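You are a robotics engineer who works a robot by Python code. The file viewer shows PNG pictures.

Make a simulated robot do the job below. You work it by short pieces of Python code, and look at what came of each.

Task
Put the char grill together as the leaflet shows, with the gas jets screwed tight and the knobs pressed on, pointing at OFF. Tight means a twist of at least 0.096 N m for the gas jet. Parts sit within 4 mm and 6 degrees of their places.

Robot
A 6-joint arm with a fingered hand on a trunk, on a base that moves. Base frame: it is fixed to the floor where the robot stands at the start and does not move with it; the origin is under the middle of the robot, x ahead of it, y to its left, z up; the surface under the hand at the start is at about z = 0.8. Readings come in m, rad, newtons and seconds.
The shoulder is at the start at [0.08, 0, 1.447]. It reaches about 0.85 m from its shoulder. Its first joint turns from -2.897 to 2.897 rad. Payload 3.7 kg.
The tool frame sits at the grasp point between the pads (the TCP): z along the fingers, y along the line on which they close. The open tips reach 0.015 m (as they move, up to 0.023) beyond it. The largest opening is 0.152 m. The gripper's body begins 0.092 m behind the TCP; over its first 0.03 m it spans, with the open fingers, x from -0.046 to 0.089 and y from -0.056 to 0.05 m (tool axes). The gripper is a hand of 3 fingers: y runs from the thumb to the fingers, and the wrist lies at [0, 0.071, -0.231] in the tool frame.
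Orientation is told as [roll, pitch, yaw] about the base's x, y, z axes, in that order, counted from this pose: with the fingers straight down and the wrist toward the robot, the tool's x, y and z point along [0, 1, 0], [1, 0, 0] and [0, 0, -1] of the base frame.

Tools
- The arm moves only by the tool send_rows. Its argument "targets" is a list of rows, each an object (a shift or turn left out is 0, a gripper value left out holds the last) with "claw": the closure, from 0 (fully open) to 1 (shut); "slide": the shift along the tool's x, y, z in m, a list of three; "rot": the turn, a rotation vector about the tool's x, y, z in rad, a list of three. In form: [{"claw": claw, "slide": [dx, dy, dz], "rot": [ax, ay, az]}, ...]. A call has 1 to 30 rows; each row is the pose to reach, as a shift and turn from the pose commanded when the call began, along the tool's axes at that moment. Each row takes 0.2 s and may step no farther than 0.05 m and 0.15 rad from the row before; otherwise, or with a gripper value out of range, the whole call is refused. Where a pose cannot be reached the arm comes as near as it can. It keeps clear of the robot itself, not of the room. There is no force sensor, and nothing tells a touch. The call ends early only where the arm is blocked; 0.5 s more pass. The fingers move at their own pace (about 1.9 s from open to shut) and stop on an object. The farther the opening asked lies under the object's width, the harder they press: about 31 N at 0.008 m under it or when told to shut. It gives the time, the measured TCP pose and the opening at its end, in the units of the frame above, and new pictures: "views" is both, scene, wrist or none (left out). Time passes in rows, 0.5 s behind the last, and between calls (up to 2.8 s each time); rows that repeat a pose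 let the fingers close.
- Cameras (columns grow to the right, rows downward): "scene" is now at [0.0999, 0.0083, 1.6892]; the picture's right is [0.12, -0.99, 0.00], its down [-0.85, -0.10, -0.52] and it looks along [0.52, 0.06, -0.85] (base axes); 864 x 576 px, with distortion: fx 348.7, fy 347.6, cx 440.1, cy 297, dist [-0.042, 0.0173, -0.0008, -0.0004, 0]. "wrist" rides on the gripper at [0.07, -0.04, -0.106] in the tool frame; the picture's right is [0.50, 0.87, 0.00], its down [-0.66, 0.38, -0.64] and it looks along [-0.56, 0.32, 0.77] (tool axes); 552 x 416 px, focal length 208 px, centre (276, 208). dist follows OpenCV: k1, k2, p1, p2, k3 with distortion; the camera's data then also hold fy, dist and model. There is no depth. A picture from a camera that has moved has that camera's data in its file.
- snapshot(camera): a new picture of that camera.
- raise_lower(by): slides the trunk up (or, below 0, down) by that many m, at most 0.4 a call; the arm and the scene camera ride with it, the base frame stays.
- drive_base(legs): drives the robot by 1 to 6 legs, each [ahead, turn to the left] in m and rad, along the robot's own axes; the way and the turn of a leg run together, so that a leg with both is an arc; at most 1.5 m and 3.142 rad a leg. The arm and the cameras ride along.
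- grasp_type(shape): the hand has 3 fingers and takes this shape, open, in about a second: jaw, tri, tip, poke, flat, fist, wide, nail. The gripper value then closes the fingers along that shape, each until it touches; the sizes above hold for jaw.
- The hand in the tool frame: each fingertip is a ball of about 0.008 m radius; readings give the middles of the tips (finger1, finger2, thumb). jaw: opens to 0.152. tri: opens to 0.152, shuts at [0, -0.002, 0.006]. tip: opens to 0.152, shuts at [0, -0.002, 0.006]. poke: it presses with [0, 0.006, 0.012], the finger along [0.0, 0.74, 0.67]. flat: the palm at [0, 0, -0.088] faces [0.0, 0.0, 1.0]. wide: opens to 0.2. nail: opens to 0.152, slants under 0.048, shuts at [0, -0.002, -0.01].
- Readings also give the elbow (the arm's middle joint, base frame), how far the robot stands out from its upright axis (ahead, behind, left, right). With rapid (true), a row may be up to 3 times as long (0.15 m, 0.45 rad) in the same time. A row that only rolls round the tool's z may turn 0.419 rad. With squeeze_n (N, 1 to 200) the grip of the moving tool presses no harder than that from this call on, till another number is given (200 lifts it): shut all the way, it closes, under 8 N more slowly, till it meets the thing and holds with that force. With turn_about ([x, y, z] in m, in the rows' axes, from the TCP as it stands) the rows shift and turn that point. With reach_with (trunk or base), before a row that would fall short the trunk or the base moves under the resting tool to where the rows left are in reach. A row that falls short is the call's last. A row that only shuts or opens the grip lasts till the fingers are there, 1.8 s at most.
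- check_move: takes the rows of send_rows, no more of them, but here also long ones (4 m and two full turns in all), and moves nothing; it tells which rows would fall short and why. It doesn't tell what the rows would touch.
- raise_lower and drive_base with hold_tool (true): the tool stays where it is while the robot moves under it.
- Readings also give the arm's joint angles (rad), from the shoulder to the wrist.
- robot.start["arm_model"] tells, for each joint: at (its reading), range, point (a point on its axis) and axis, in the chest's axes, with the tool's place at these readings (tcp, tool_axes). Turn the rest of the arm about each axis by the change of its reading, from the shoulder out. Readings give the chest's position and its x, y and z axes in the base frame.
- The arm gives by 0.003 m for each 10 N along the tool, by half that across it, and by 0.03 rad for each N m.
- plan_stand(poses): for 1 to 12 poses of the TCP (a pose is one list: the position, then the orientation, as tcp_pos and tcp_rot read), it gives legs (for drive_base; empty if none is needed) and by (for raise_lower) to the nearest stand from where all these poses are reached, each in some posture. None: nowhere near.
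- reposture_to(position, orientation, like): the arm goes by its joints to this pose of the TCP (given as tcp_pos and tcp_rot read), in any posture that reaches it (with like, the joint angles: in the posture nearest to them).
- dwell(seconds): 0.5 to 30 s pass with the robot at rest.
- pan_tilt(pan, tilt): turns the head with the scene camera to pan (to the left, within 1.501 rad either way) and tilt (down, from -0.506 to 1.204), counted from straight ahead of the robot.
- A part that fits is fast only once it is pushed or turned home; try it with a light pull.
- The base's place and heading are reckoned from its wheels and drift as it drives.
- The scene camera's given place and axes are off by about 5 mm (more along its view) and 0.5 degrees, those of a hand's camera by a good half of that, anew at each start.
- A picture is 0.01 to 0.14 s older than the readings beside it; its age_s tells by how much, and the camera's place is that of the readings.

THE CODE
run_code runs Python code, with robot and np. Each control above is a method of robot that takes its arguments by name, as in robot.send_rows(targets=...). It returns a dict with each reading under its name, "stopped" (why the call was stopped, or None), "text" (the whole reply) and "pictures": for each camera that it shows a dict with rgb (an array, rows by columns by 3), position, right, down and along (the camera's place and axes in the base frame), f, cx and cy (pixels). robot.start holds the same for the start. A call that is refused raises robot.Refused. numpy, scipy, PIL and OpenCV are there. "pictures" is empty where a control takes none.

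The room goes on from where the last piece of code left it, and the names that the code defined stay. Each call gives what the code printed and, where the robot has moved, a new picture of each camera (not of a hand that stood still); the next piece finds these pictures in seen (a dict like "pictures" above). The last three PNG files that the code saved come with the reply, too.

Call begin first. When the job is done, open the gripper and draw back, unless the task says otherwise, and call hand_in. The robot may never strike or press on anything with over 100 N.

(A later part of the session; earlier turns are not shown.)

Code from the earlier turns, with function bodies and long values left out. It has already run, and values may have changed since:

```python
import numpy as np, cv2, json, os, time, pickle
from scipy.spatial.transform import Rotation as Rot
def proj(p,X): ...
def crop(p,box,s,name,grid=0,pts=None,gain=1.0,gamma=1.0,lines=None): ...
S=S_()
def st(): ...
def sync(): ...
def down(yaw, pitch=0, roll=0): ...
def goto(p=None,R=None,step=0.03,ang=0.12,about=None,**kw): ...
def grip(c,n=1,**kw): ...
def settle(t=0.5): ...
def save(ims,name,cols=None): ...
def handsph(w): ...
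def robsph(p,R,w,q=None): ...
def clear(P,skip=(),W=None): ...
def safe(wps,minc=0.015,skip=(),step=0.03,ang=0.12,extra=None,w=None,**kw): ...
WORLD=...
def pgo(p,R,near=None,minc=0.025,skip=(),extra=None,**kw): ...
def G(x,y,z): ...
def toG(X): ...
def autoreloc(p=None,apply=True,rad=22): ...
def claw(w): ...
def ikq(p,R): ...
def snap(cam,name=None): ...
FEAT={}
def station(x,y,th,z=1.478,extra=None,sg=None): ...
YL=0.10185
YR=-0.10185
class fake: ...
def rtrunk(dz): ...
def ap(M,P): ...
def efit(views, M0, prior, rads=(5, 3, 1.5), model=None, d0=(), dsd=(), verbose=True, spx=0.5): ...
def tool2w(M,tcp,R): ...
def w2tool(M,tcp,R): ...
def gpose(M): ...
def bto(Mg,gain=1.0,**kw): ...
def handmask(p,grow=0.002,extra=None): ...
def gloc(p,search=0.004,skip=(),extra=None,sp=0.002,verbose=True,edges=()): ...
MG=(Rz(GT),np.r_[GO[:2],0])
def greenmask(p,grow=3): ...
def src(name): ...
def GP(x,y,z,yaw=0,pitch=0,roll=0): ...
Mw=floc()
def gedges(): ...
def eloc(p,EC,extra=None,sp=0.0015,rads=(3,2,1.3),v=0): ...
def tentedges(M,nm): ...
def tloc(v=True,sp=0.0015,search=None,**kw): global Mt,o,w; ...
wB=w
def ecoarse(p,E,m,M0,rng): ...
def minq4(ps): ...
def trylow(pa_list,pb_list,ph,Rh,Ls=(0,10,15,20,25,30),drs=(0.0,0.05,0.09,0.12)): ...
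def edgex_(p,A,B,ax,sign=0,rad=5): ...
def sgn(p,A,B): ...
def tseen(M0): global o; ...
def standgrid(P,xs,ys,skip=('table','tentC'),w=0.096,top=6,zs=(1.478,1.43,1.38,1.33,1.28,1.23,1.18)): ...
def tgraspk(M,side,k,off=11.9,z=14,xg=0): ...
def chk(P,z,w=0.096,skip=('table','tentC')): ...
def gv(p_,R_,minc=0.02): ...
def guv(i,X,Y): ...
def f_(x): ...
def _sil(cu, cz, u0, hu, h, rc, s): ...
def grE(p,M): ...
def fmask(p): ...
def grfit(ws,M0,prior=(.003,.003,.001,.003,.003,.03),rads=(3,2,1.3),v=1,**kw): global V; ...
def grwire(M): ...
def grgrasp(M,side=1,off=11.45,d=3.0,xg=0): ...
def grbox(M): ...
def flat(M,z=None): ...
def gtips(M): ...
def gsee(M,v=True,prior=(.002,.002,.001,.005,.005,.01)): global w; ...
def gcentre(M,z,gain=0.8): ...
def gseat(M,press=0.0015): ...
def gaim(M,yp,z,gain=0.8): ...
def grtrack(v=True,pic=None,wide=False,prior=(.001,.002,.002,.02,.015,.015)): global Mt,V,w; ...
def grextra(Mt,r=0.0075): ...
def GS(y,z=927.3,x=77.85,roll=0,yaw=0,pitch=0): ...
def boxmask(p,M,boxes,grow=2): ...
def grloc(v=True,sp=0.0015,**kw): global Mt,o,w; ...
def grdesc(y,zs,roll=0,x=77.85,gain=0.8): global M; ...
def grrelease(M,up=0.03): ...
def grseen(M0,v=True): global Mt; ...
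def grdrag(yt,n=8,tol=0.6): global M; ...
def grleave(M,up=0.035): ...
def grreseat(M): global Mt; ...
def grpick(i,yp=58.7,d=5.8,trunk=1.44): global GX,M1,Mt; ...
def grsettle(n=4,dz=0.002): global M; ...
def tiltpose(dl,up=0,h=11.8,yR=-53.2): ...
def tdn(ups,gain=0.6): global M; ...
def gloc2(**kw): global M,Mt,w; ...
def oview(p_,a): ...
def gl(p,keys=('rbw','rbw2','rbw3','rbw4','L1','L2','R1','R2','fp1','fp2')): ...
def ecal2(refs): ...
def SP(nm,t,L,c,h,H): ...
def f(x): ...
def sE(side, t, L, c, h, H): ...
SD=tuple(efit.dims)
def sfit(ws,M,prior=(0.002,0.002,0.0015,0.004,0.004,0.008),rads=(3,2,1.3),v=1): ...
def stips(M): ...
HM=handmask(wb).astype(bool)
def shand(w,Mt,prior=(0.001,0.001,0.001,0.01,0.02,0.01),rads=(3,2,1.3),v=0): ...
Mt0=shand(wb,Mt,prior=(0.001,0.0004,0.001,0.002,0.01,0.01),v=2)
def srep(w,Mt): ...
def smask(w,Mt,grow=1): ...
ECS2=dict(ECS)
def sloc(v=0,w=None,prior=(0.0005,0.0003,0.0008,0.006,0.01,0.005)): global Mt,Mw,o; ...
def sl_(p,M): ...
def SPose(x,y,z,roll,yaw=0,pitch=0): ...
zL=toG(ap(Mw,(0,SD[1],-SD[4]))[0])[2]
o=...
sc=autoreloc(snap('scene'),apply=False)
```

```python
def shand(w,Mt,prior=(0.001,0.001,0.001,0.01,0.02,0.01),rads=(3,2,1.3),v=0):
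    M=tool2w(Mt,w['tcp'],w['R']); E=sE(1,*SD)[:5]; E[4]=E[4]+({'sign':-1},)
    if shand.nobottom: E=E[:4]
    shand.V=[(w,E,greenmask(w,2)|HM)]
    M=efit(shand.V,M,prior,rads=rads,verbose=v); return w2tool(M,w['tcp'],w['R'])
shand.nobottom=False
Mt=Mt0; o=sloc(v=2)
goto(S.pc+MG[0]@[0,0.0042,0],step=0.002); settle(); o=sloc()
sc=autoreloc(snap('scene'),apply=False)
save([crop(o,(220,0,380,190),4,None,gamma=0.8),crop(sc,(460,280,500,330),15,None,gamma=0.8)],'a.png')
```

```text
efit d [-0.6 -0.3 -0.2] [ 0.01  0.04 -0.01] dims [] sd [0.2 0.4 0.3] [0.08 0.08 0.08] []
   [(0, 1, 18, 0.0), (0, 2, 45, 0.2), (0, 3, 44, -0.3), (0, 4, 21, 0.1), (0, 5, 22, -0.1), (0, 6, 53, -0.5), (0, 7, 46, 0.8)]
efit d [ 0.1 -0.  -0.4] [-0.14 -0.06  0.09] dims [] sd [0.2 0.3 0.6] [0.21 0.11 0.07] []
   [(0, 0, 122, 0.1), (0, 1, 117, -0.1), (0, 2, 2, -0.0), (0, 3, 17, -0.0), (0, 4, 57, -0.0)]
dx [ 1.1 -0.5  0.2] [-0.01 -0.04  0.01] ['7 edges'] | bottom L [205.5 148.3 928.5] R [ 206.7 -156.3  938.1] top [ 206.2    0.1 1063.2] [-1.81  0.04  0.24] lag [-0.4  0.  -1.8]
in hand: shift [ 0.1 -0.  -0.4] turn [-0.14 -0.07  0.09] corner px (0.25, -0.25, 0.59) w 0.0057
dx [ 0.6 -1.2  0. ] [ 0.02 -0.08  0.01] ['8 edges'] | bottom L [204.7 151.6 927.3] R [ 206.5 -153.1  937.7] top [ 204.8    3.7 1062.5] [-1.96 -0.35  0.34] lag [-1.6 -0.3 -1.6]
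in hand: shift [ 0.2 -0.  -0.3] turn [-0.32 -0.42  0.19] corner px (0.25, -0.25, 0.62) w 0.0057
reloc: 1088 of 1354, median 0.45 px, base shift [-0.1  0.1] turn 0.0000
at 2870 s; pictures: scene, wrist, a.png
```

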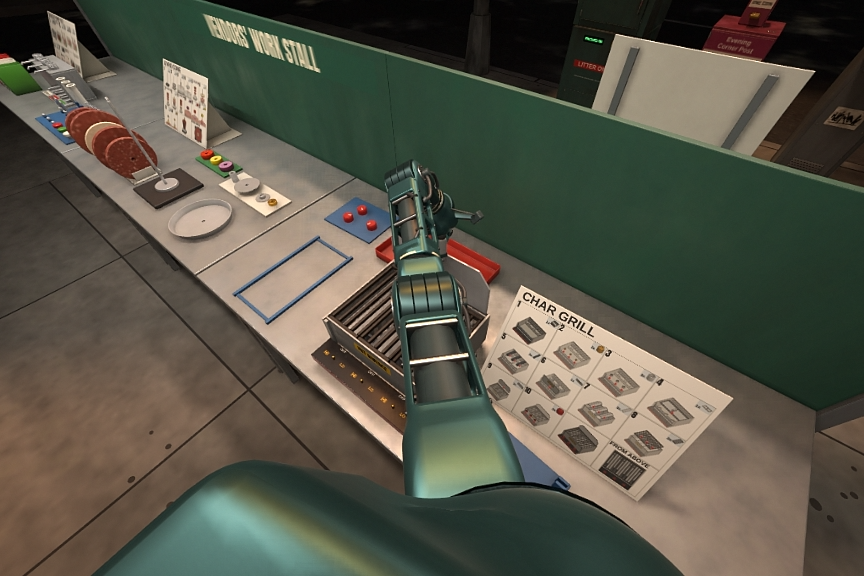

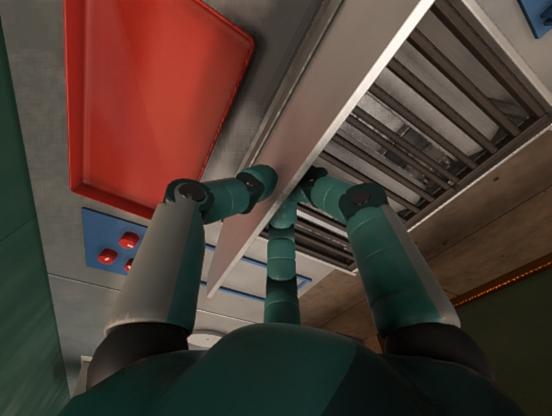

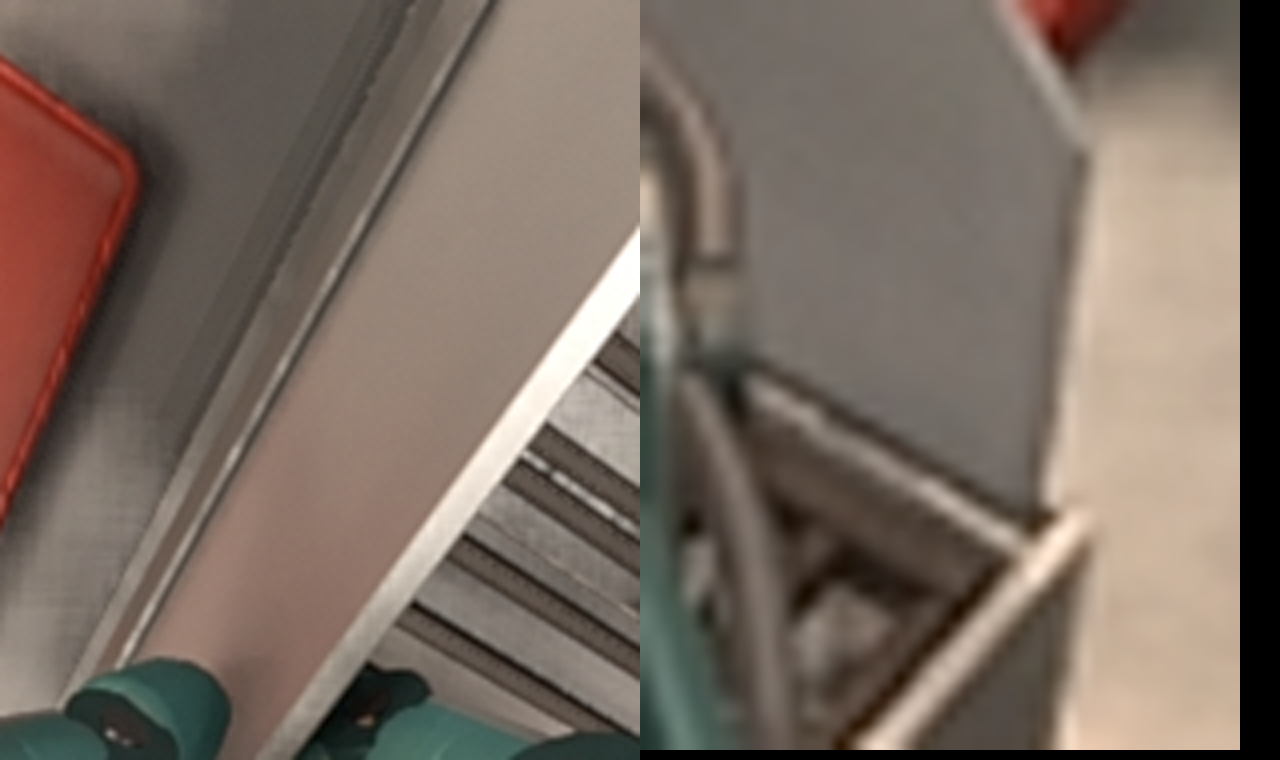

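```python
shand.nobottom=True; Mt=Mt0; o=sloc(w=o)
bto(SPose(205.5,152.7,927.0,-0.7,yaw=0.1),step=0.002,ang=0.006); settle(); o=sloc()
sc=autoreloc(snap('scene'),apply=False)
save([crop(o,(220,0,380,190),4,None,gamma=0.8),crop(sc,(460,280,500,330),15,None,gamma=0.8)],'a.png')
```

```text
dx [0.  0.2 0.2] [-0.02 -0.02  0.05] ['7 edges'] | bottom L [203.9 152.4 928.1] R [ 205.1 -152.3  937.1] top [ 204.8    3.9 1062.6] [-1.68  0.14  0.23] lag [-1.6 -0.3 -1.6]
in hand: shift [ 0.2  0.  -0.3] turn [-0.03  0.09  0.04] corner px (0.25, -0.25, 0.62) w 0.0057
dx [ 0.1 -1.9 -0.5] [-0.06 -0.09  0.06] ['6 edges'] | bottom L [205.2 152.1 927.9] R [ 206.1 -152.7  930.8] top [ 206.2    0.9 1059.3] [-0.54  0.24  0.17] lag [-0.1 -0.1  0.1]
in hand: shift [ 0.3  0.  -0.5] turn [0.15 0.35 0.32] corner px (0.5, 0.5, 0.65) w 0.0057
reloc: 1090 of 1377, median 0.44 px, base shift [0.  0.1] turn 0.0001
at 2872 s; pictures: scene, wrist, a.png
```

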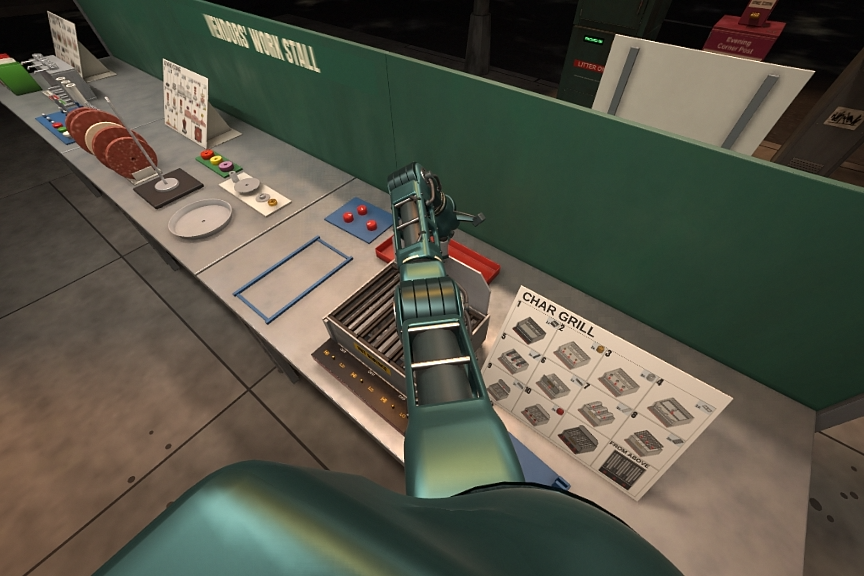

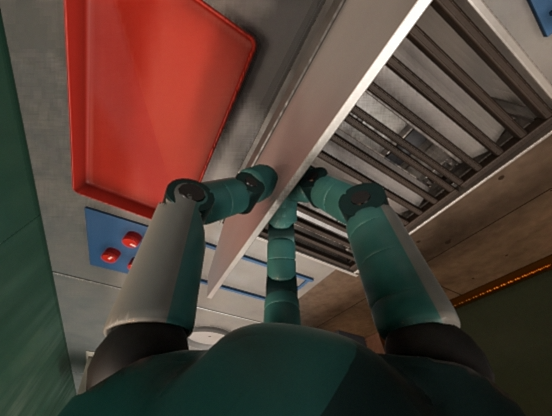

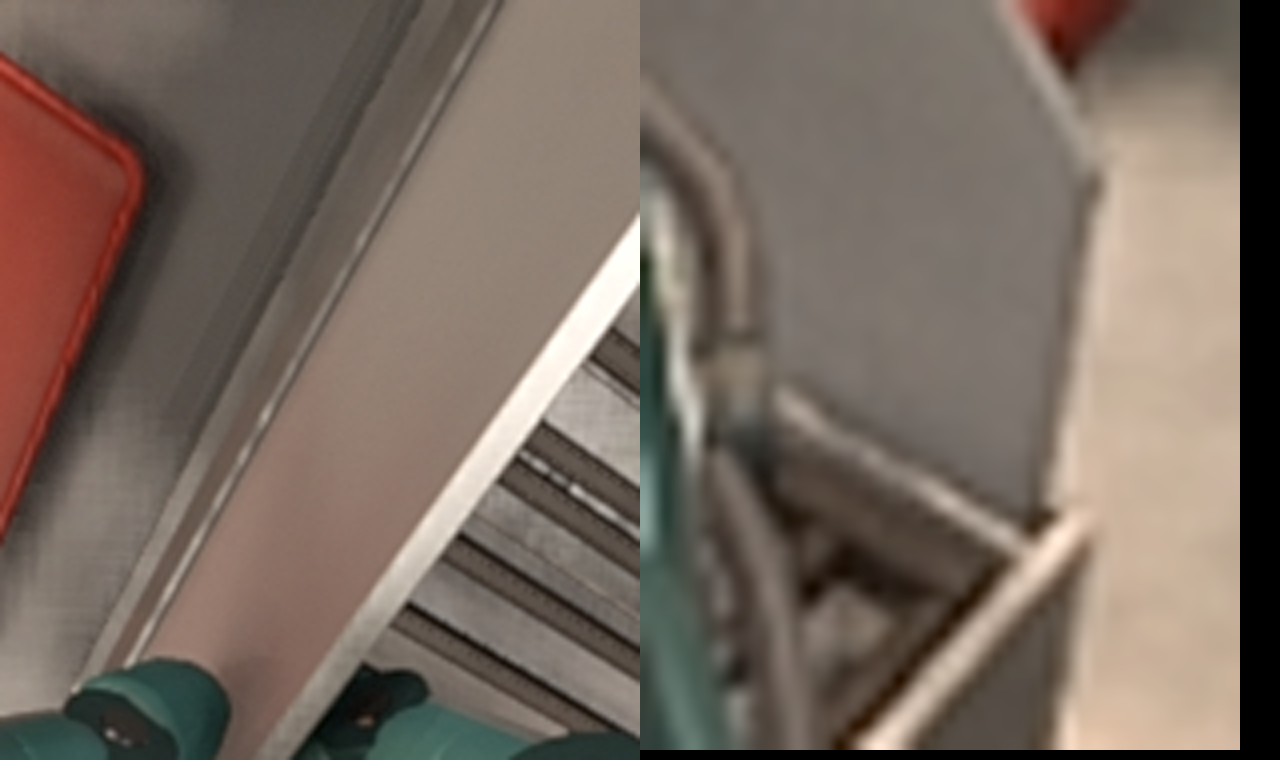

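```python
for i in range(7):
    z0=S.p[2]; c0=S.chest[2]; rtrunk(-0.005); o=sloc(prior=(0.0005,0.0003,0.001,0.01,0.01,0.006))
    d=Mt0[0].T@(Mt[1]-Mt0[1])*1000; r=np.degrees(Rot.from_matrix(Mt0[0].T@Mt[0]).as_rotvec()); mv=(S.p[2]-z0)*1000
    print('   moved %.1f trunk %.1f'%(mv,(S.chest[2]-c0)*1000))
    if d[2]>0.8 or abs(r[0])>1.2 or mv>-3.4: break
sc=autoreloc(snap('scene'),apply=False)
save([crop(o,(220,0,380,190),4,None,gamma=0.8),crop(sc,(440,250,510,330),9,None,gamma=0.8,lines=gl(sc)+sl_(sc,Mw))],'a.png')
```

```text
dx [ 0.2 -0.9 -0.6] [-0.1  -0.06  0.1 ] ['7 edges'] | bottom L [205.1 152.3 921.9] R [ 205.2 -152.5  926.6] top [ 205.7    1.9 1054.3] [-0.88  0.27  0.02] lag [-1.6 -0.6 -0.3]
in hand: shift [ 0.3  0.  -0.7] turn [-0.15  0.36  0.13] corner px (0.0, -0.25, 0.67) w 0.0057
   moved -5.4 trunk -5.7
dx [ 0.4 -0.7  0.4] [-0.03 -0.05  0.04] ['6 edges'] | bottom L [205.3 151.9 916.8] R [ 205.1 -152.9  920.9] top [ 205.9    1.2 1048.9] [-0.76  0.31 -0.03] lag [-0.7 -0.4 -2.1]
in hand: shift [ 0.3  0.  -0.7] turn [-0.1   0.38  0.14] corner px (-0.25, 0.0, 0.65) w 0.0057
   moved -6.8 trunk -5.2
dx [ 0.9 -0.7  0.2] [-0.04 -0.05  0.02] ['6 edges'] | bottom L [205.2 152.5 912. ] R [ 205.4 -152.3  916.6] top [ 206.4    2.1 1044.3] [-0.86  0.48  0.03] lag [-1.4 -0.7 -0.4]
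in hand: shift [ 0.4  0.  -0.7] turn [-0.07  0.54  0.11] corner px (-0.25, -0.25, 0.66) w 0.0057
   moved -3.3 trunk -4.9
reloc: 1073 of 1339, median 0.48 px, base shift [-0.   0.1] turn -0.0000
at 2876 s; pictures: scene, wrist, a.png
```

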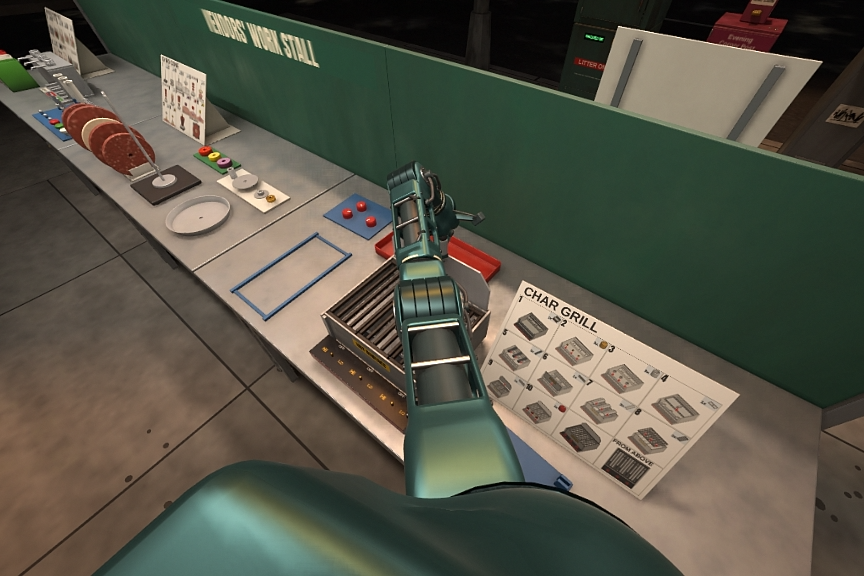

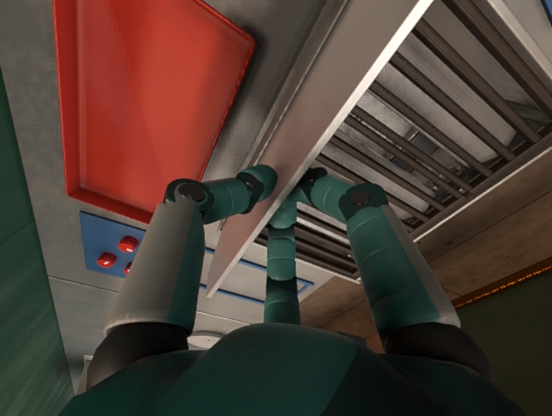

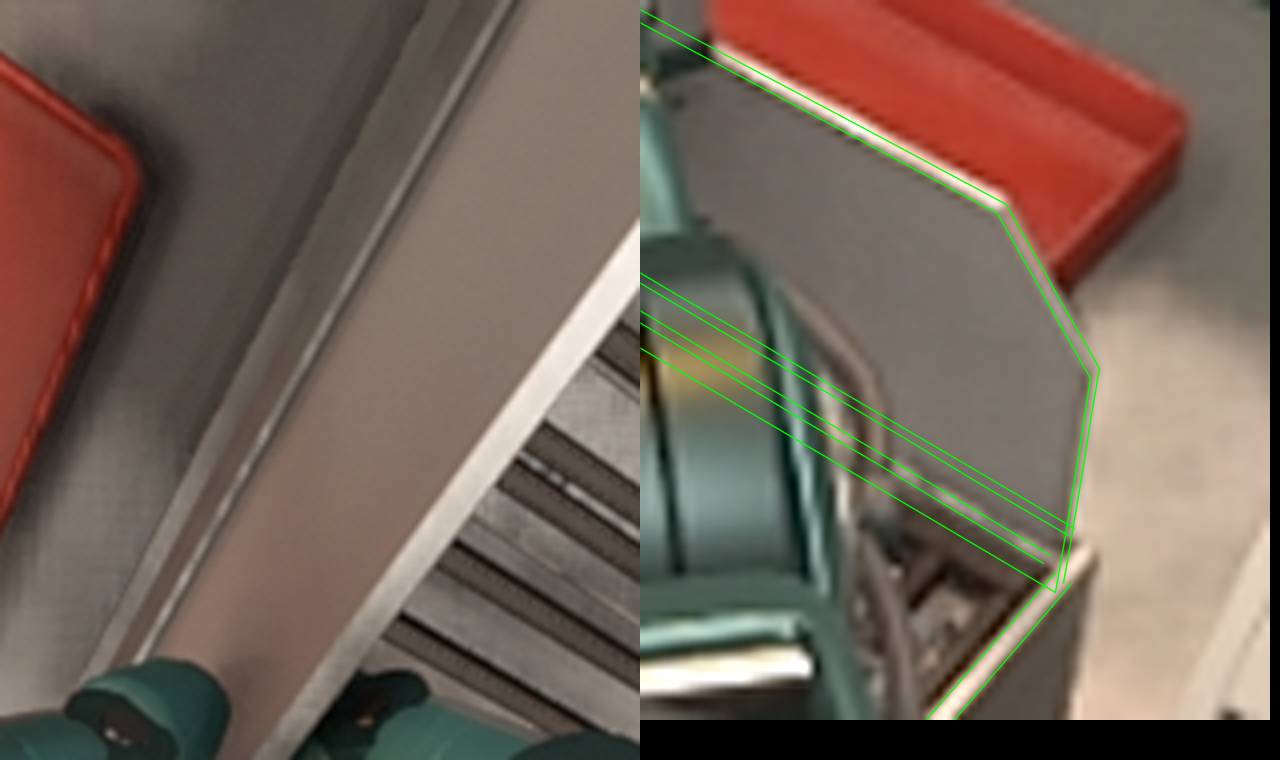

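```python
bto(SPose(205.3,152.6,911.0,-0.1,yaw=0.0,pitch=0.1),gain=0.8,step=0.002,ang=0.006); settle(); o=sloc(prior=(0.0005,0.0003,0.001,0.01,0.01,0.006))
def sdown(n,dz=-0.005):
    global o
    for i in range(n):
        z0=Mw[1][2]; c0=S.chest[2]; rtrunk(dz); o=sloc(prior=(0.0005,0.0003,0.001,0.01,0.01,0.006))
        d=Mt0[0].T@(Mt[1]-Mt0[1])*1000; r=np.degrees(Rot.from_matrix(Mt0[0].T@Mt[0]).as_rotvec()); mv=(Mw[1][2]-z0)*1000
        print('   moved %.1f trunk %.1f'%(mv,(S.chest[2]-c0)*1000))
        if d[2]>0.8 or abs(r[0])>1.2 or mv>dz*600: break
sdown(6,-0.004)
sc=autoreloc(snap('scene'),apply=False)
save([crop(o,(220,0,380,190),4,None,gamma=0.8),crop(sc,(440,250,510,330),9,None,gamma=0.8,lines=gl(sc)+sl_(sc,Mw))],'a.png')
```

```text
dx [ 0.5 -0.   0.3] [-0.   -0.   -0.01] ['6 edges'] | bottom L [205.  152.2 910. ] R [ 205.1 -152.7  912.2] top [ 206.2    0.7 1041.1] [-0.41  0.49  0.02] lag [-0.3 -0.6 -1.4]
in hand: shift [ 0.6  0.1 -0.8] turn [-0.06  1.02  0.12] corner px (-0.75, -0.25, 0.69) w 0.0057
dx [ 0.4 -0.5  0.9] [ 0.01  0.01 -0.  ] ['6 edges'] | bottom L [204.9 151.6 905.5] R [ 205.1 -153.2  908.4] top [ 205.7    0.5 1036.9] [-0.54  0.32  0.02] lag [-0.3 -0.1 -1.6]
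in hand: shift [ 0.4  0.1 -0.9] turn [-0.2   0.85  0.12] corner px (-0.25, -0.75, 0.65) w 0.0057
   moved -4.2 trunk -2.9
dx [-0.2 -0.6 -0.3] [-0.06 -0.07  0.03] ['6 edges'] | bottom L [205.2 152.1 902.4] R [ 205.4 -152.7  905.3] top [ 206.2    0.9 1033.9] [-0.54  0.4   0.04] lag [0.5 0.3 0.7]
in hand: shift [ 0.5  0.1 -0.9] turn [-0.14  1.01  0.11] corner px (0.0, -1.25, 0.66) w 0.0057
   moved -3.1 trunk -3.9
dx [ 0.1 -0.7  0.2] [-0.02 -0.05  0.04] ['6 edges'] | bottom L [204.7 151.7 897.8] R [ 204.4 -153.1  900.2] top [ 205.9    0.3 1029. ] [-0.44  0.61 -0.06] lag [-0.4 -0.7 -0.6]
in hand: shift [ 0.6  0.1 -1. ] turn [-0.14  1.2   0.11] corner px (0.0, -1.5, 0.67) w 0.0057
   moved -4.9 trunk -4.1
dx [ 0.  -0.6 -0.4] [-0.04 -0.09  0.08] ['6 edges'] | bottom L [204.7 152.3 894.4] R [ 204.6 -152.5  896.6] top [ 205.4    0.8 1025.5] [-0.41  0.35 -0.01] lag [-0.8 -0.9  0.2]
in hand: shift [ 0.5  0.1 -0.8] turn [-0.08  0.97  0.12] corner px (0.0, -1.0, 0.72) w 0.0057
   moved -3.5 trunk -4.7
dx [-0.  -0.9  0.1] [-0.04 -0.03  0.08] ['6 edges'] | bottom L [204.1 153.  892.3] R [ 204.  -151.8  893. ] top [ 205.1    0.9 1022.7] [-0.14  0.45 -0.02] lag [-0.8  0.5  0.5]
in hand: shift [ 0.5  0.1 -0.7] turn [0.08 1.13 0.11] corner px (-0.25, -0.5, 0.72) w 0.0058
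   moved -2.9 trunk -3.8
dx [ 0.4 -0.7 -0.4] [-0.06 -0.11  0.01] ['6 edges'] | bottom L [204.1 153.3 892.2] R [ 204.2 -151.6  892.4] top [ 205.     0.9 1022.3] [-0.04  0.36  0.01] lag [-0.9  0.6  4.2]
in hand: shift [ 0.5  0.1 -0.7] turn [0.07 1.18 0.09] corner px (-0.25, -0.5, 0.72) w 0.0058
   moved -0.3 trunk -5.1
reloc: 1062 of 1351, median 0.49 px, base shift [0.1 0.1] turn 0.0002
at 2884 s; pictures: scene, wrist, a.png
```

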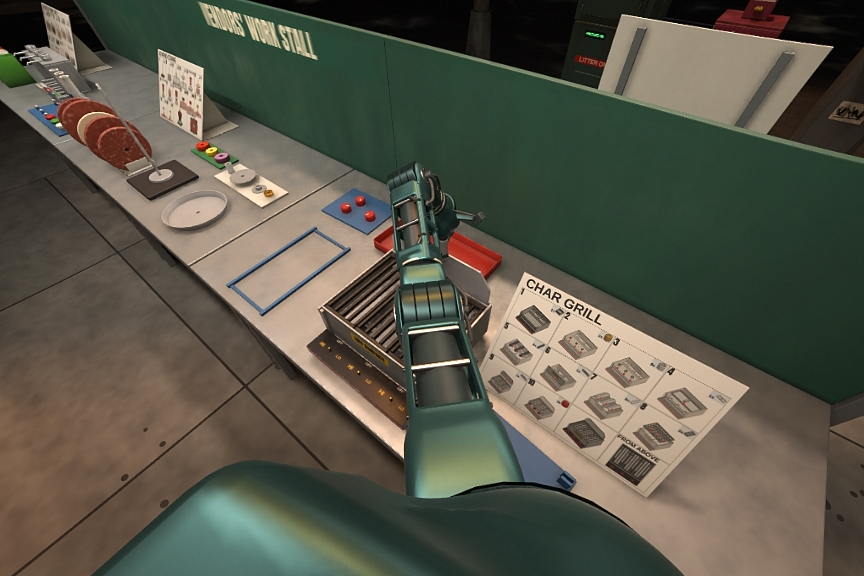

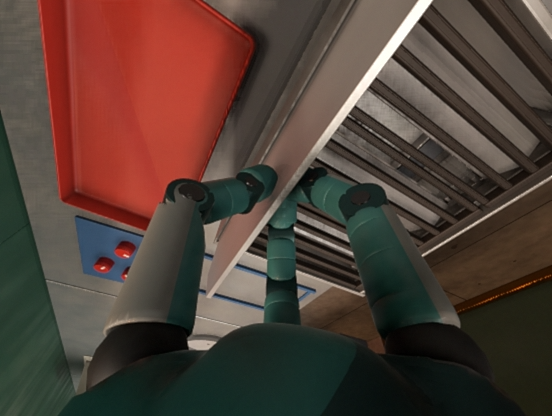

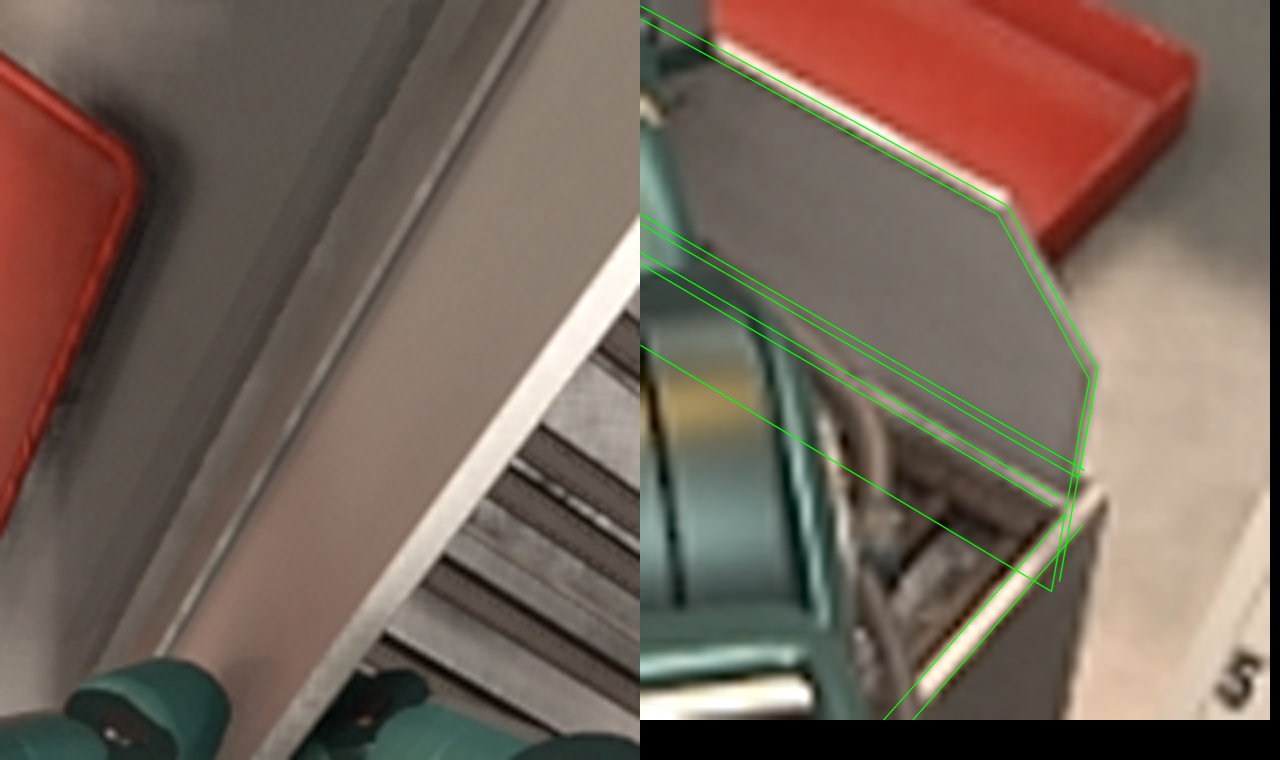

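```python
rtrunk(0.003); o=sloc(prior=(0.0005,0.0003,0.001,0.01,0.01,0.006))
Msp=Mw
grip(1.0,2,squeeze_n=2); grip(claw(0.04),4); grip(claw(0.04),1,squeeze_n=200); settle(); sync()
rtrunk(0.05); st()
w=snap('wrist'); Mt=w2tool(Msp,w['tcp'],w['R'])
o=eloc(w,ECS2,sp=0.001,v=1,xm=smask(w,Mt)); 
M=efit([(o,sE(1,*SD)[:3]+[((2,152.4,-39.5),(2,152.4,-85))],greenmask(o)|handmask(o).astype(bool))],Msp,(0.002,0.001,0.002,0.005,0.01,0.005),rads=(3,2,1.3)); print(np.round(toG(M[1])*1000,1),gpose(M)[1])
WORLD['gsplash']=(G(0.205,0,0.9575),np.array([0.002,0.1525,0.065]),MG[0])
```

```text
dx [-0.3 -0.8  0.3] [-0.05 -0.05  0.03] ['6 edges'] | bottom L [204.  153.2 892.3] R [ 204.  -151.7  892.3] top [ 204.8    0.8 1022.3] [-0.    0.34  0.  ] lag [-1.   0.6  1.3]
in hand: shift [ 0.4  0.1 -0.6] turn [0.16 0.99 0.06] corner px (-0.25, -0.25, 0.72) w 0.0058
t 2891.0 p [ 0.7028 -0.2073  1.0556] rpy [0.003  0.016  3.0925] w 0.0388 q [-0.82   1.073  0.     0.745 -0.515 -1.318 -2.33 ] chest [ 0.1284 -0.5981  1.3876] base [ 0.1284 -0.5981 -0.0587]
efit d [-0.1 -0.4  0.2] [0.04 0.07 0.04] dims [] sd [0.5 0.4 0.3] [0.08 0.08 0.08] []
efit d [-1.1 -0.1 -0.1] [-0.03 -0.26 -0.06] dims [] sd [0.3 0.9 1. ] [0.26 0.31 0.11] []
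[ 203.6    0.6 1022.2] [-0.02  0.08 -0.06]
at 2891 s; pictures: scene, wrist
```

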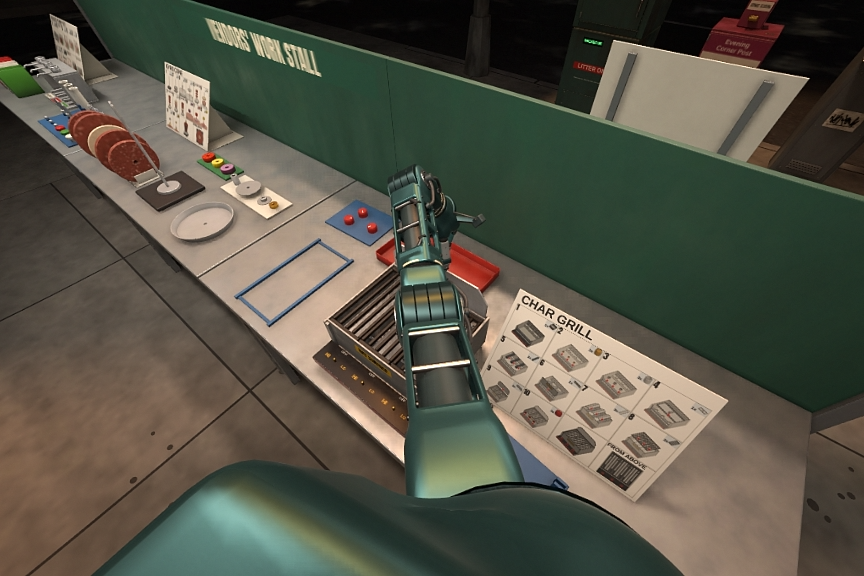

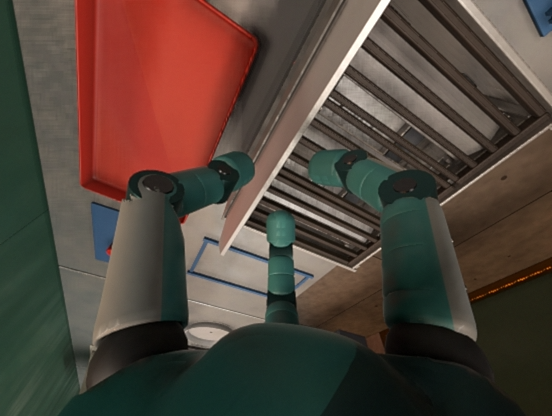

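```python
safe([(S.pc+[0,0,0.05],None),(G(0.05,-0.02,1.10),None)],minc=0.01)
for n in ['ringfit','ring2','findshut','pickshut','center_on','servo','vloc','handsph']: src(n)
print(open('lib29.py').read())
K=np.array([(0.8615,0.3055,0.831),(0.923,0.2965,0.831),(0.8818,0.2052,0.831)])
print(np.round(proj(wB,K)))
save([crop(wB,(0,0,552,416),2,None,pts=proj(wB,K))],'a.png')
```

```text
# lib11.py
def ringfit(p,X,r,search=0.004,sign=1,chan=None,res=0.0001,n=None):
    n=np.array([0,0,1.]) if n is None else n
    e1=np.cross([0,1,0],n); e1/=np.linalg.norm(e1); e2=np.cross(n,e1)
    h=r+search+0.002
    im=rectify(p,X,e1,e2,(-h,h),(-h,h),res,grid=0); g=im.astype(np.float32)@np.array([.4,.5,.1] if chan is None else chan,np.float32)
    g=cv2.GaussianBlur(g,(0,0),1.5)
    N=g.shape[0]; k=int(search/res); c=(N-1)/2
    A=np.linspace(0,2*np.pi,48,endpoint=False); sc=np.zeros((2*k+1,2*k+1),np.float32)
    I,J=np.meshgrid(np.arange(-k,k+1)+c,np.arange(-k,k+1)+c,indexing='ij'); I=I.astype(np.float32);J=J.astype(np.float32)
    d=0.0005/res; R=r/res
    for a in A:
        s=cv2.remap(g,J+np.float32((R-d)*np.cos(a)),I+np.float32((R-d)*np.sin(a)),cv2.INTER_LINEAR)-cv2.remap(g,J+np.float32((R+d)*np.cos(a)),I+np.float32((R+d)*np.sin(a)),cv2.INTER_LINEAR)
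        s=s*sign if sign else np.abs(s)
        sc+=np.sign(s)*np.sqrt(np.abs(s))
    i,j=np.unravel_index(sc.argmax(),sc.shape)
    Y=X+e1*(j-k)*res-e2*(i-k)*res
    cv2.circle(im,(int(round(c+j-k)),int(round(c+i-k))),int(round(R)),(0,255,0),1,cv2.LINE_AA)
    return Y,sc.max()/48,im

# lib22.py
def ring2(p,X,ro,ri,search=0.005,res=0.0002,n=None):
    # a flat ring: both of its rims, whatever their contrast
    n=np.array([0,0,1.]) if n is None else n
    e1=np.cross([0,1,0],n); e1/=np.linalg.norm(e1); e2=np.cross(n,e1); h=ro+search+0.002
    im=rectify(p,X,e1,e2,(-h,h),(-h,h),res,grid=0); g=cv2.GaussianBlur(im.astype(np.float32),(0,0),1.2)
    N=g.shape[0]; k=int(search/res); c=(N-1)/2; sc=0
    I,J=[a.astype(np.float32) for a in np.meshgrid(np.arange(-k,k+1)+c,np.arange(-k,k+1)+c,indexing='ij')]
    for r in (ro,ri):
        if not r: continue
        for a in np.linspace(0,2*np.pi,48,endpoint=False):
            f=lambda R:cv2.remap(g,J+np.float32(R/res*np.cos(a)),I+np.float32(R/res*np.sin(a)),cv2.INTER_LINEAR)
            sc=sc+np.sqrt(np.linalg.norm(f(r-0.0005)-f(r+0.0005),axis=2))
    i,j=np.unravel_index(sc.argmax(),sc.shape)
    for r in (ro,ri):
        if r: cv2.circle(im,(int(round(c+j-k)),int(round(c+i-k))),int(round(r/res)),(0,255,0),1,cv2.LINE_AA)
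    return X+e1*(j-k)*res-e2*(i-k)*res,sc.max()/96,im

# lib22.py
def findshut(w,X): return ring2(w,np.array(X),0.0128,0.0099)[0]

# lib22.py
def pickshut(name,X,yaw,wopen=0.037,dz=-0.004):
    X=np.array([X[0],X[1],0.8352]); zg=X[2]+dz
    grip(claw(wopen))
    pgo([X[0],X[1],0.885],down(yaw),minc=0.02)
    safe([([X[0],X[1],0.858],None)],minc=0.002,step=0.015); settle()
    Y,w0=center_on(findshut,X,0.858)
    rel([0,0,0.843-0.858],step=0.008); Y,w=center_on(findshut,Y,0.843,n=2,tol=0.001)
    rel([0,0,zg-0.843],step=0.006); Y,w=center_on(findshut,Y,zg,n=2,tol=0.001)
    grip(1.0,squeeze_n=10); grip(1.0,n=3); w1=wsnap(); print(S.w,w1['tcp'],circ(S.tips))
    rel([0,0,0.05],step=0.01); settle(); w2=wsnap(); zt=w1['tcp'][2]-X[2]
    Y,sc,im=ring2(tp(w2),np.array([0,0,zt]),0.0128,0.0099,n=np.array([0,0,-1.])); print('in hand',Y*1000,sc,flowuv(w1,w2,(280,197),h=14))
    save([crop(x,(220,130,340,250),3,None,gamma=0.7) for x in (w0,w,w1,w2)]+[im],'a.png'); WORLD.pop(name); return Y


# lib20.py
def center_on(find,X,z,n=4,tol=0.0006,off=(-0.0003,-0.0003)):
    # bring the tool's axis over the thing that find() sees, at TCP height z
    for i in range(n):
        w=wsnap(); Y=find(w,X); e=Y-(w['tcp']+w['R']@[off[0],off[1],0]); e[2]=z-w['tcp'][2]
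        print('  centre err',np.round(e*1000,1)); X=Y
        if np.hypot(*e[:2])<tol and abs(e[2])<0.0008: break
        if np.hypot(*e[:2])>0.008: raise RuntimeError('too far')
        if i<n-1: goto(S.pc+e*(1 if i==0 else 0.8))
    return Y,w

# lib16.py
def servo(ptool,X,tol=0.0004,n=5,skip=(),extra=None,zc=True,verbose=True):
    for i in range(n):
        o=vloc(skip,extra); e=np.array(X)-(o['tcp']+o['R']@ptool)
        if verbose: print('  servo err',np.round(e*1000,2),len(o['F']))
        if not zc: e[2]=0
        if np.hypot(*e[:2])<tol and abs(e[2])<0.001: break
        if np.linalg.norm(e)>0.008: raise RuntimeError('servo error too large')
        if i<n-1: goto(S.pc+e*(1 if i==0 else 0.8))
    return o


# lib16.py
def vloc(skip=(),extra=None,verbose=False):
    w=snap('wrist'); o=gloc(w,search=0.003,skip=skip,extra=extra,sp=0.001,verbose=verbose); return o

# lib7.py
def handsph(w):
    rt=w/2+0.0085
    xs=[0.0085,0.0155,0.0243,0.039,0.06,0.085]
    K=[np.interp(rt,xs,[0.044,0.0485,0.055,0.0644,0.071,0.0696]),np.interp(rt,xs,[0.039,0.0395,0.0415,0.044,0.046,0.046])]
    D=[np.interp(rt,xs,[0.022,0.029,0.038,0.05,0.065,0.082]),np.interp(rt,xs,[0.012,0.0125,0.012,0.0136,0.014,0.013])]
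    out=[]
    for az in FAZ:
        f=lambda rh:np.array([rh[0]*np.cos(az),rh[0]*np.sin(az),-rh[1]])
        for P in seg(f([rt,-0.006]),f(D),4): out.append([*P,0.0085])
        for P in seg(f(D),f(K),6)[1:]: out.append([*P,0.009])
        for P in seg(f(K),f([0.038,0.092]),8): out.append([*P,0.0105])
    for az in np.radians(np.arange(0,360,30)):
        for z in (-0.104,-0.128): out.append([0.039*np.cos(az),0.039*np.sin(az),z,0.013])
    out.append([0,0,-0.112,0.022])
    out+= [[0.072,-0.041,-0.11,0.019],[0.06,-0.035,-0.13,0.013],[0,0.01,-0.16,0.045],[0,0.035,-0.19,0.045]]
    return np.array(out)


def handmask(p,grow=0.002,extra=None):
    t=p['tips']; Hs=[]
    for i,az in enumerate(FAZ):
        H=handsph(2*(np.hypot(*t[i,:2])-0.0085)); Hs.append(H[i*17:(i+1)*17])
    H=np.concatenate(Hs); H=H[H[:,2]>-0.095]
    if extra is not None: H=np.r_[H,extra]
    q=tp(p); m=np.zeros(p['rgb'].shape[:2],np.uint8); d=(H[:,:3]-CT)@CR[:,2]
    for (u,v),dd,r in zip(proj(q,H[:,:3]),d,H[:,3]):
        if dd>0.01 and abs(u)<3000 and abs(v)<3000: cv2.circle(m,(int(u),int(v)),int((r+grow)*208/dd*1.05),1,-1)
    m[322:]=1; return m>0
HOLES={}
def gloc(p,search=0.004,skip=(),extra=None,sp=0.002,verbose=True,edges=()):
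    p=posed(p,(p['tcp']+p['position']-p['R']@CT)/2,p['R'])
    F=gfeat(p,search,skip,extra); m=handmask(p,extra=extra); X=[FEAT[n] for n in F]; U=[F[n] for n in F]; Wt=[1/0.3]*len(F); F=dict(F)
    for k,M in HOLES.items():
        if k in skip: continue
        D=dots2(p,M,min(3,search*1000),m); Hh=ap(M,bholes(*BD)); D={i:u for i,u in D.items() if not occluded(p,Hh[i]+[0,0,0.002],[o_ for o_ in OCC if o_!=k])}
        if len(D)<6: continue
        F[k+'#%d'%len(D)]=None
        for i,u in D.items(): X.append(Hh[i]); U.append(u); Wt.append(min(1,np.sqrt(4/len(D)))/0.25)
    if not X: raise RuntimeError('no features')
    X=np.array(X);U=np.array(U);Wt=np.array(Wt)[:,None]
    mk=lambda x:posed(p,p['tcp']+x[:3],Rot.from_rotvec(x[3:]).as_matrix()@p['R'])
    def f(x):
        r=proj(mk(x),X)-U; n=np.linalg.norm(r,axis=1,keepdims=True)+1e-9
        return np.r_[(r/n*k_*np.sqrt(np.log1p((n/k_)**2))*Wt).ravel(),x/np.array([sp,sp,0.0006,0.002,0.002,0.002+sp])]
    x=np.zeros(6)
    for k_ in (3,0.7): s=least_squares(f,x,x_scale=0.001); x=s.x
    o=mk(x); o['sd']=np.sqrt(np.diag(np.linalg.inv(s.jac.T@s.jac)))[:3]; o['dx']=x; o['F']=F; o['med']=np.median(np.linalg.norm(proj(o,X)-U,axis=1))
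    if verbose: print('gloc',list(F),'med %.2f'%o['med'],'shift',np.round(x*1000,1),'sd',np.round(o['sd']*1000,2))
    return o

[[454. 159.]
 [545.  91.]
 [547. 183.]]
at 2894 s; pictures: scene, wrist, a.png
```

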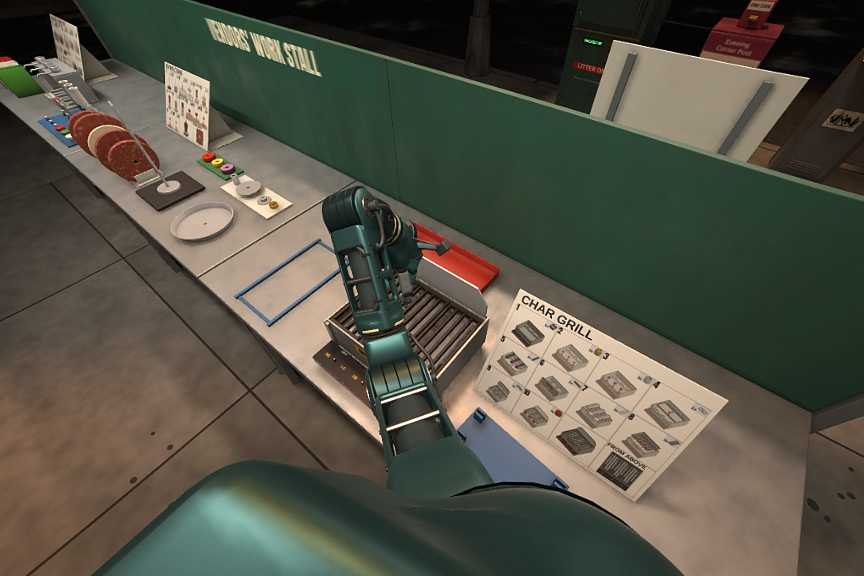

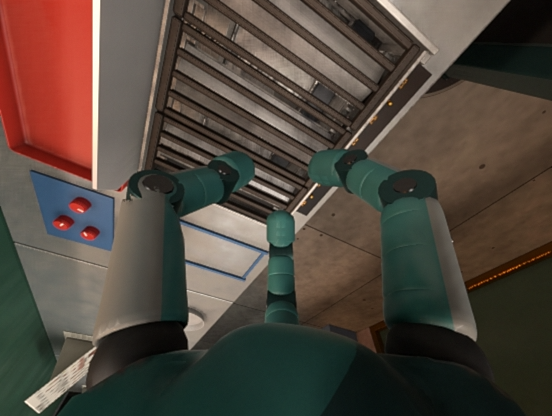

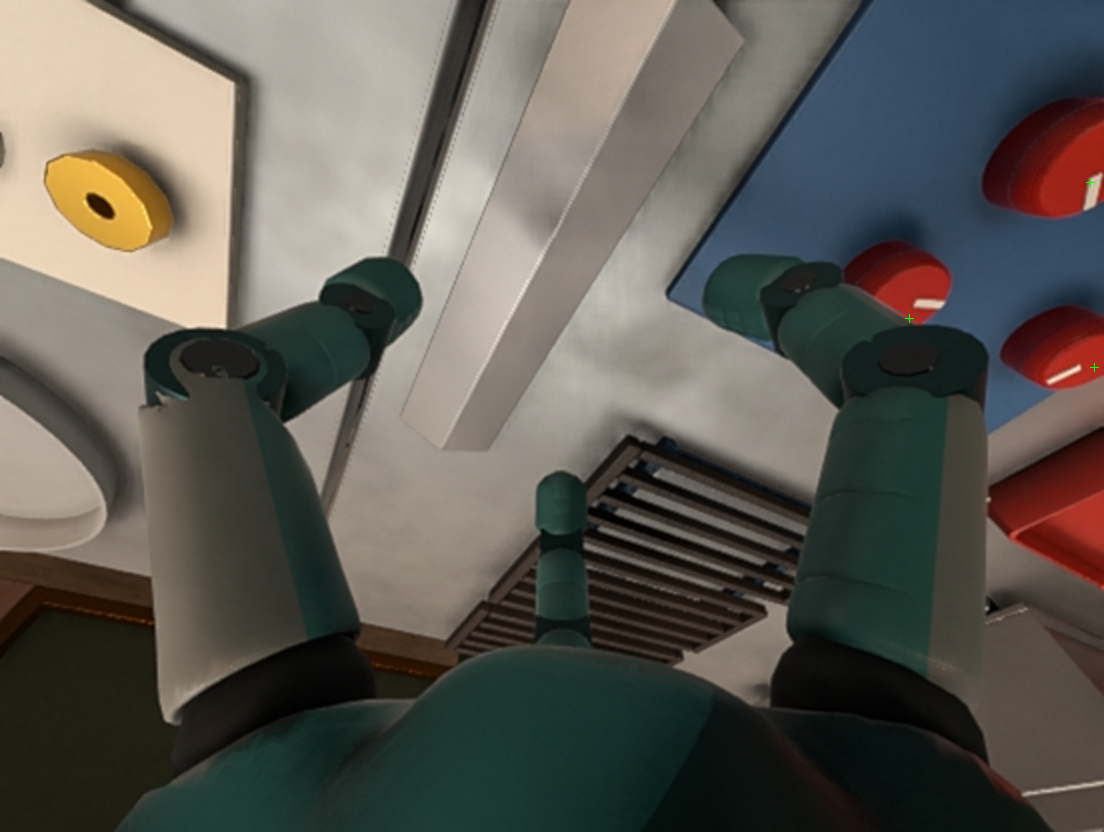

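```python
print({k:np.round(toG(v)*1000,1) for k,v in FEAT.items()})
for b in [(0.04,-0.19),(-0.02,-0.19),(-0.08,-0.19),(-0.02,-0.25),(-0.02,-0.12)]:
    for z in (1.478,1.40):
        with fake(b[0],b[1],-0.05,z):
            out=[]
            for y in (YL,0,YR):
                y=y/1000 if abs(y)>1 else y
                for zz in (0.865,0.93):
                    q,m=ikq(G(-0.0906,y,zz),down(117.1)); out.append((round(float(m),2),round(float(q[3]),2)))
            c=clear(robsph(G(-0.0906,0,0.868),down(117.1),0.034,ikq(G(-0.0906,0,0.868),down(117.1))[0]),skip=('gstem','gpanel'))
        print(b,z,out,c)
for yw in (100,110,117.1,125,135):
    P=robsph(G(-0.0906,0,0.868),down(yw),0.034)[:len(handsph(0.034))]; P2=robsph(G(-0.0906,0,0.868),down(yw),0.048)[:len(handsph(0.034))]; print(yw,clear(P,skip=('gstem','gpanel')),clear(P2,skip=('gstem','gpanel')))
print(np.round(toG(WORLD['gfront'][0])*1000,1),WORLD['gfront'][1])
```

```text
{'kL': array([-90.6, 101.9, 857.8]), 'OFFL': array([-60. , 102.3, 845. ]), 'HIL': array([-90.3, 132. , 845. ]), 'LOL': array([-90.4,  72.9, 845. ]), 'kM': array([-90.6,   0. , 857.8]), 'OFFM': array([-60. ,   0.4, 845. ]), 'HIM': array([-90.3,  30.1, 845. ]), 'LOM': array([-90.4, -29. , 845. ]), 'kR': array([ -90.6, -101.9,  857.8]), 'OFFR': array([ -60. , -101.5,  845. ]), 'HIR': array([-90.3, -71.8, 845. ]), 'LOR': array([ -90.4, -130.9,  845. ])}
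(0.04, -0.19) 1.478 [(0.41, 1.49), (0.22, 1.74), (0.28, 1.64), (0.27, 1.89), (0.25, 1.67), (0.24, 1.92)] (np.float64(0.006215623909373155), 'gfront')
(0.04, -0.19) 1.4 [(0.18, 1.79), (0.0, 1.98), (0.28, 1.93), (0.17, 2.13), (0.25, 1.96), (0.3, 2.17)] (np.float64(0.006215623909373155), 'gfront')
(-0.02, -0.19) 1.478 [(0.5, 1.27), (0.31, 1.54), (0.45, 1.44), (0.44, 1.7), (0.42, 1.47), (0.42, 1.73)] (np.float64(0.006215623909373155), 'gfront')
(-0.02, -0.19) 1.4 [(0.27, 1.59), (0.09, 1.79), (0.41, 1.74), (0.22, 1.94), (0.42, 1.77), (0.38, 1.97)] (np.float64(0.006215623909373155), 'gfront')
(-0.08, -0.19) 1.478 [(0.62, 0.97), (0.41, 1.29), (0.65, 1.17), (0.52, 1.46), (0.62, 1.22), (0.59, 1.5)] (np.float64(0.006215623909373155), 'gfront')
(-0.08, -0.19) 1.4 [(0.37, 1.34), (0.2, 1.55), (0.48, 1.5), (0.29, 1.7), (0.6, 1.54), (0.42, 1.74)] (np.float64(0.006215623909373155), 'gfront')
(-0.02, -0.25) 1.478 [(0.45, 1.11), (0.25, 1.41), (0.51, 1.37), (0.35, 1.63), (0.42, 1.48), (0.41, 1.73)] (np.float64(0.006215623909373155), 'gfront')
(-0.02, -0.25) 1.4 [(0.21, 1.46), (0.04, 1.66), (0.32, 1.68), (0.14, 1.87), (0.42, 1.78), (0.28, 1.97)] (np.float64(0.006215623909373155), 'gfront')
(-0.02, -0.12) 1.478 [(0.49, 1.39), (0.4, 1.65), (0.43, 1.46), (0.42, 1.72), (0.47, 1.41), (0.46, 1.67)] (np.float64(0.006215623909373155), 'gfront')
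(-0.02, -0.12) 1.4 [(0.36, 1.69), (0.18, 1.89), (0.43, 1.76), (0.33, 1.96), (0.46, 1.72), (0.48, 1.91)] (np.float64(0.006215623909373155), 'gfront')
100 (np.float64(-0.006752526262705253), 'gfront') (np.float64(-0.010031572138532946), 'gfront')
110 (np.float64(0.00046004377851198604), 'gfront') (np.float64(-0.0022400820105703493), 'gfront')
117.1 (np.float64(0.006215623909373155), 'gfront') (np.float64(0.003977472275077054), 'gfront')
125 (np.float64(-0.0001564156695293105), 'gfront') (np.float64(-0.0029060218456436974), 'gfront')
135 (np.float64(-0.007277480208617864), 'gfront') (np.float64(-0.010598661742355048), 'gfront')
[-43.5   0.  879.8] [0.0025 0.153  0.0548]
at 2894 s; pictures: none, as the robot has not moved
```

```python
station(-0.02,-0.16,-0.05,sg=-1)
pgo(G(-0.11,0,0.96),down(117.1),minc=0.02)
KV=[]
safe([(G(-0.0906,0,0.90),None)],minc=0.003,step=0.015); settle(); o=gloc(snap('wrist'),search=0.004); KV.append(o)
save([crop(o,(170,60,400,260),4,None,gamma=0.8,pts=proj(o,[FEAT[k] for k in FEAT]))],'a.png')
```

```text
[[0.0, -1.183], [-0.462, 0.0], [0.0, 1.191]] (np.float64(0.11903894071436368), 'table')
reloc: 1099 of 1270, median 0.28 px, base shift [14.7  3.5] turn 0.0067
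t 2909.3 p [0.2944 0.2305 1.2673] rpy [-0.903   0.221  -2.9697] w 0.039 q [-0.888  0.3    0.     2.449  0.01  -1.504 -2.203] chest [-0.0299 -0.1621  1.4768] base [-0.0299 -0.1621 -0.0401]
gloc ['kL', 'HIL', 'LOL', 'kM', 'HIM', 'LOM', 'OFFR', 'HIR'] med 0.10 shift [ 0.5  0.3  0.3  0.2  0.1 -2.1] sd [0.14 0.14 0.2 ]
at 2915 s; pictures: scene, wrist, a.png
```

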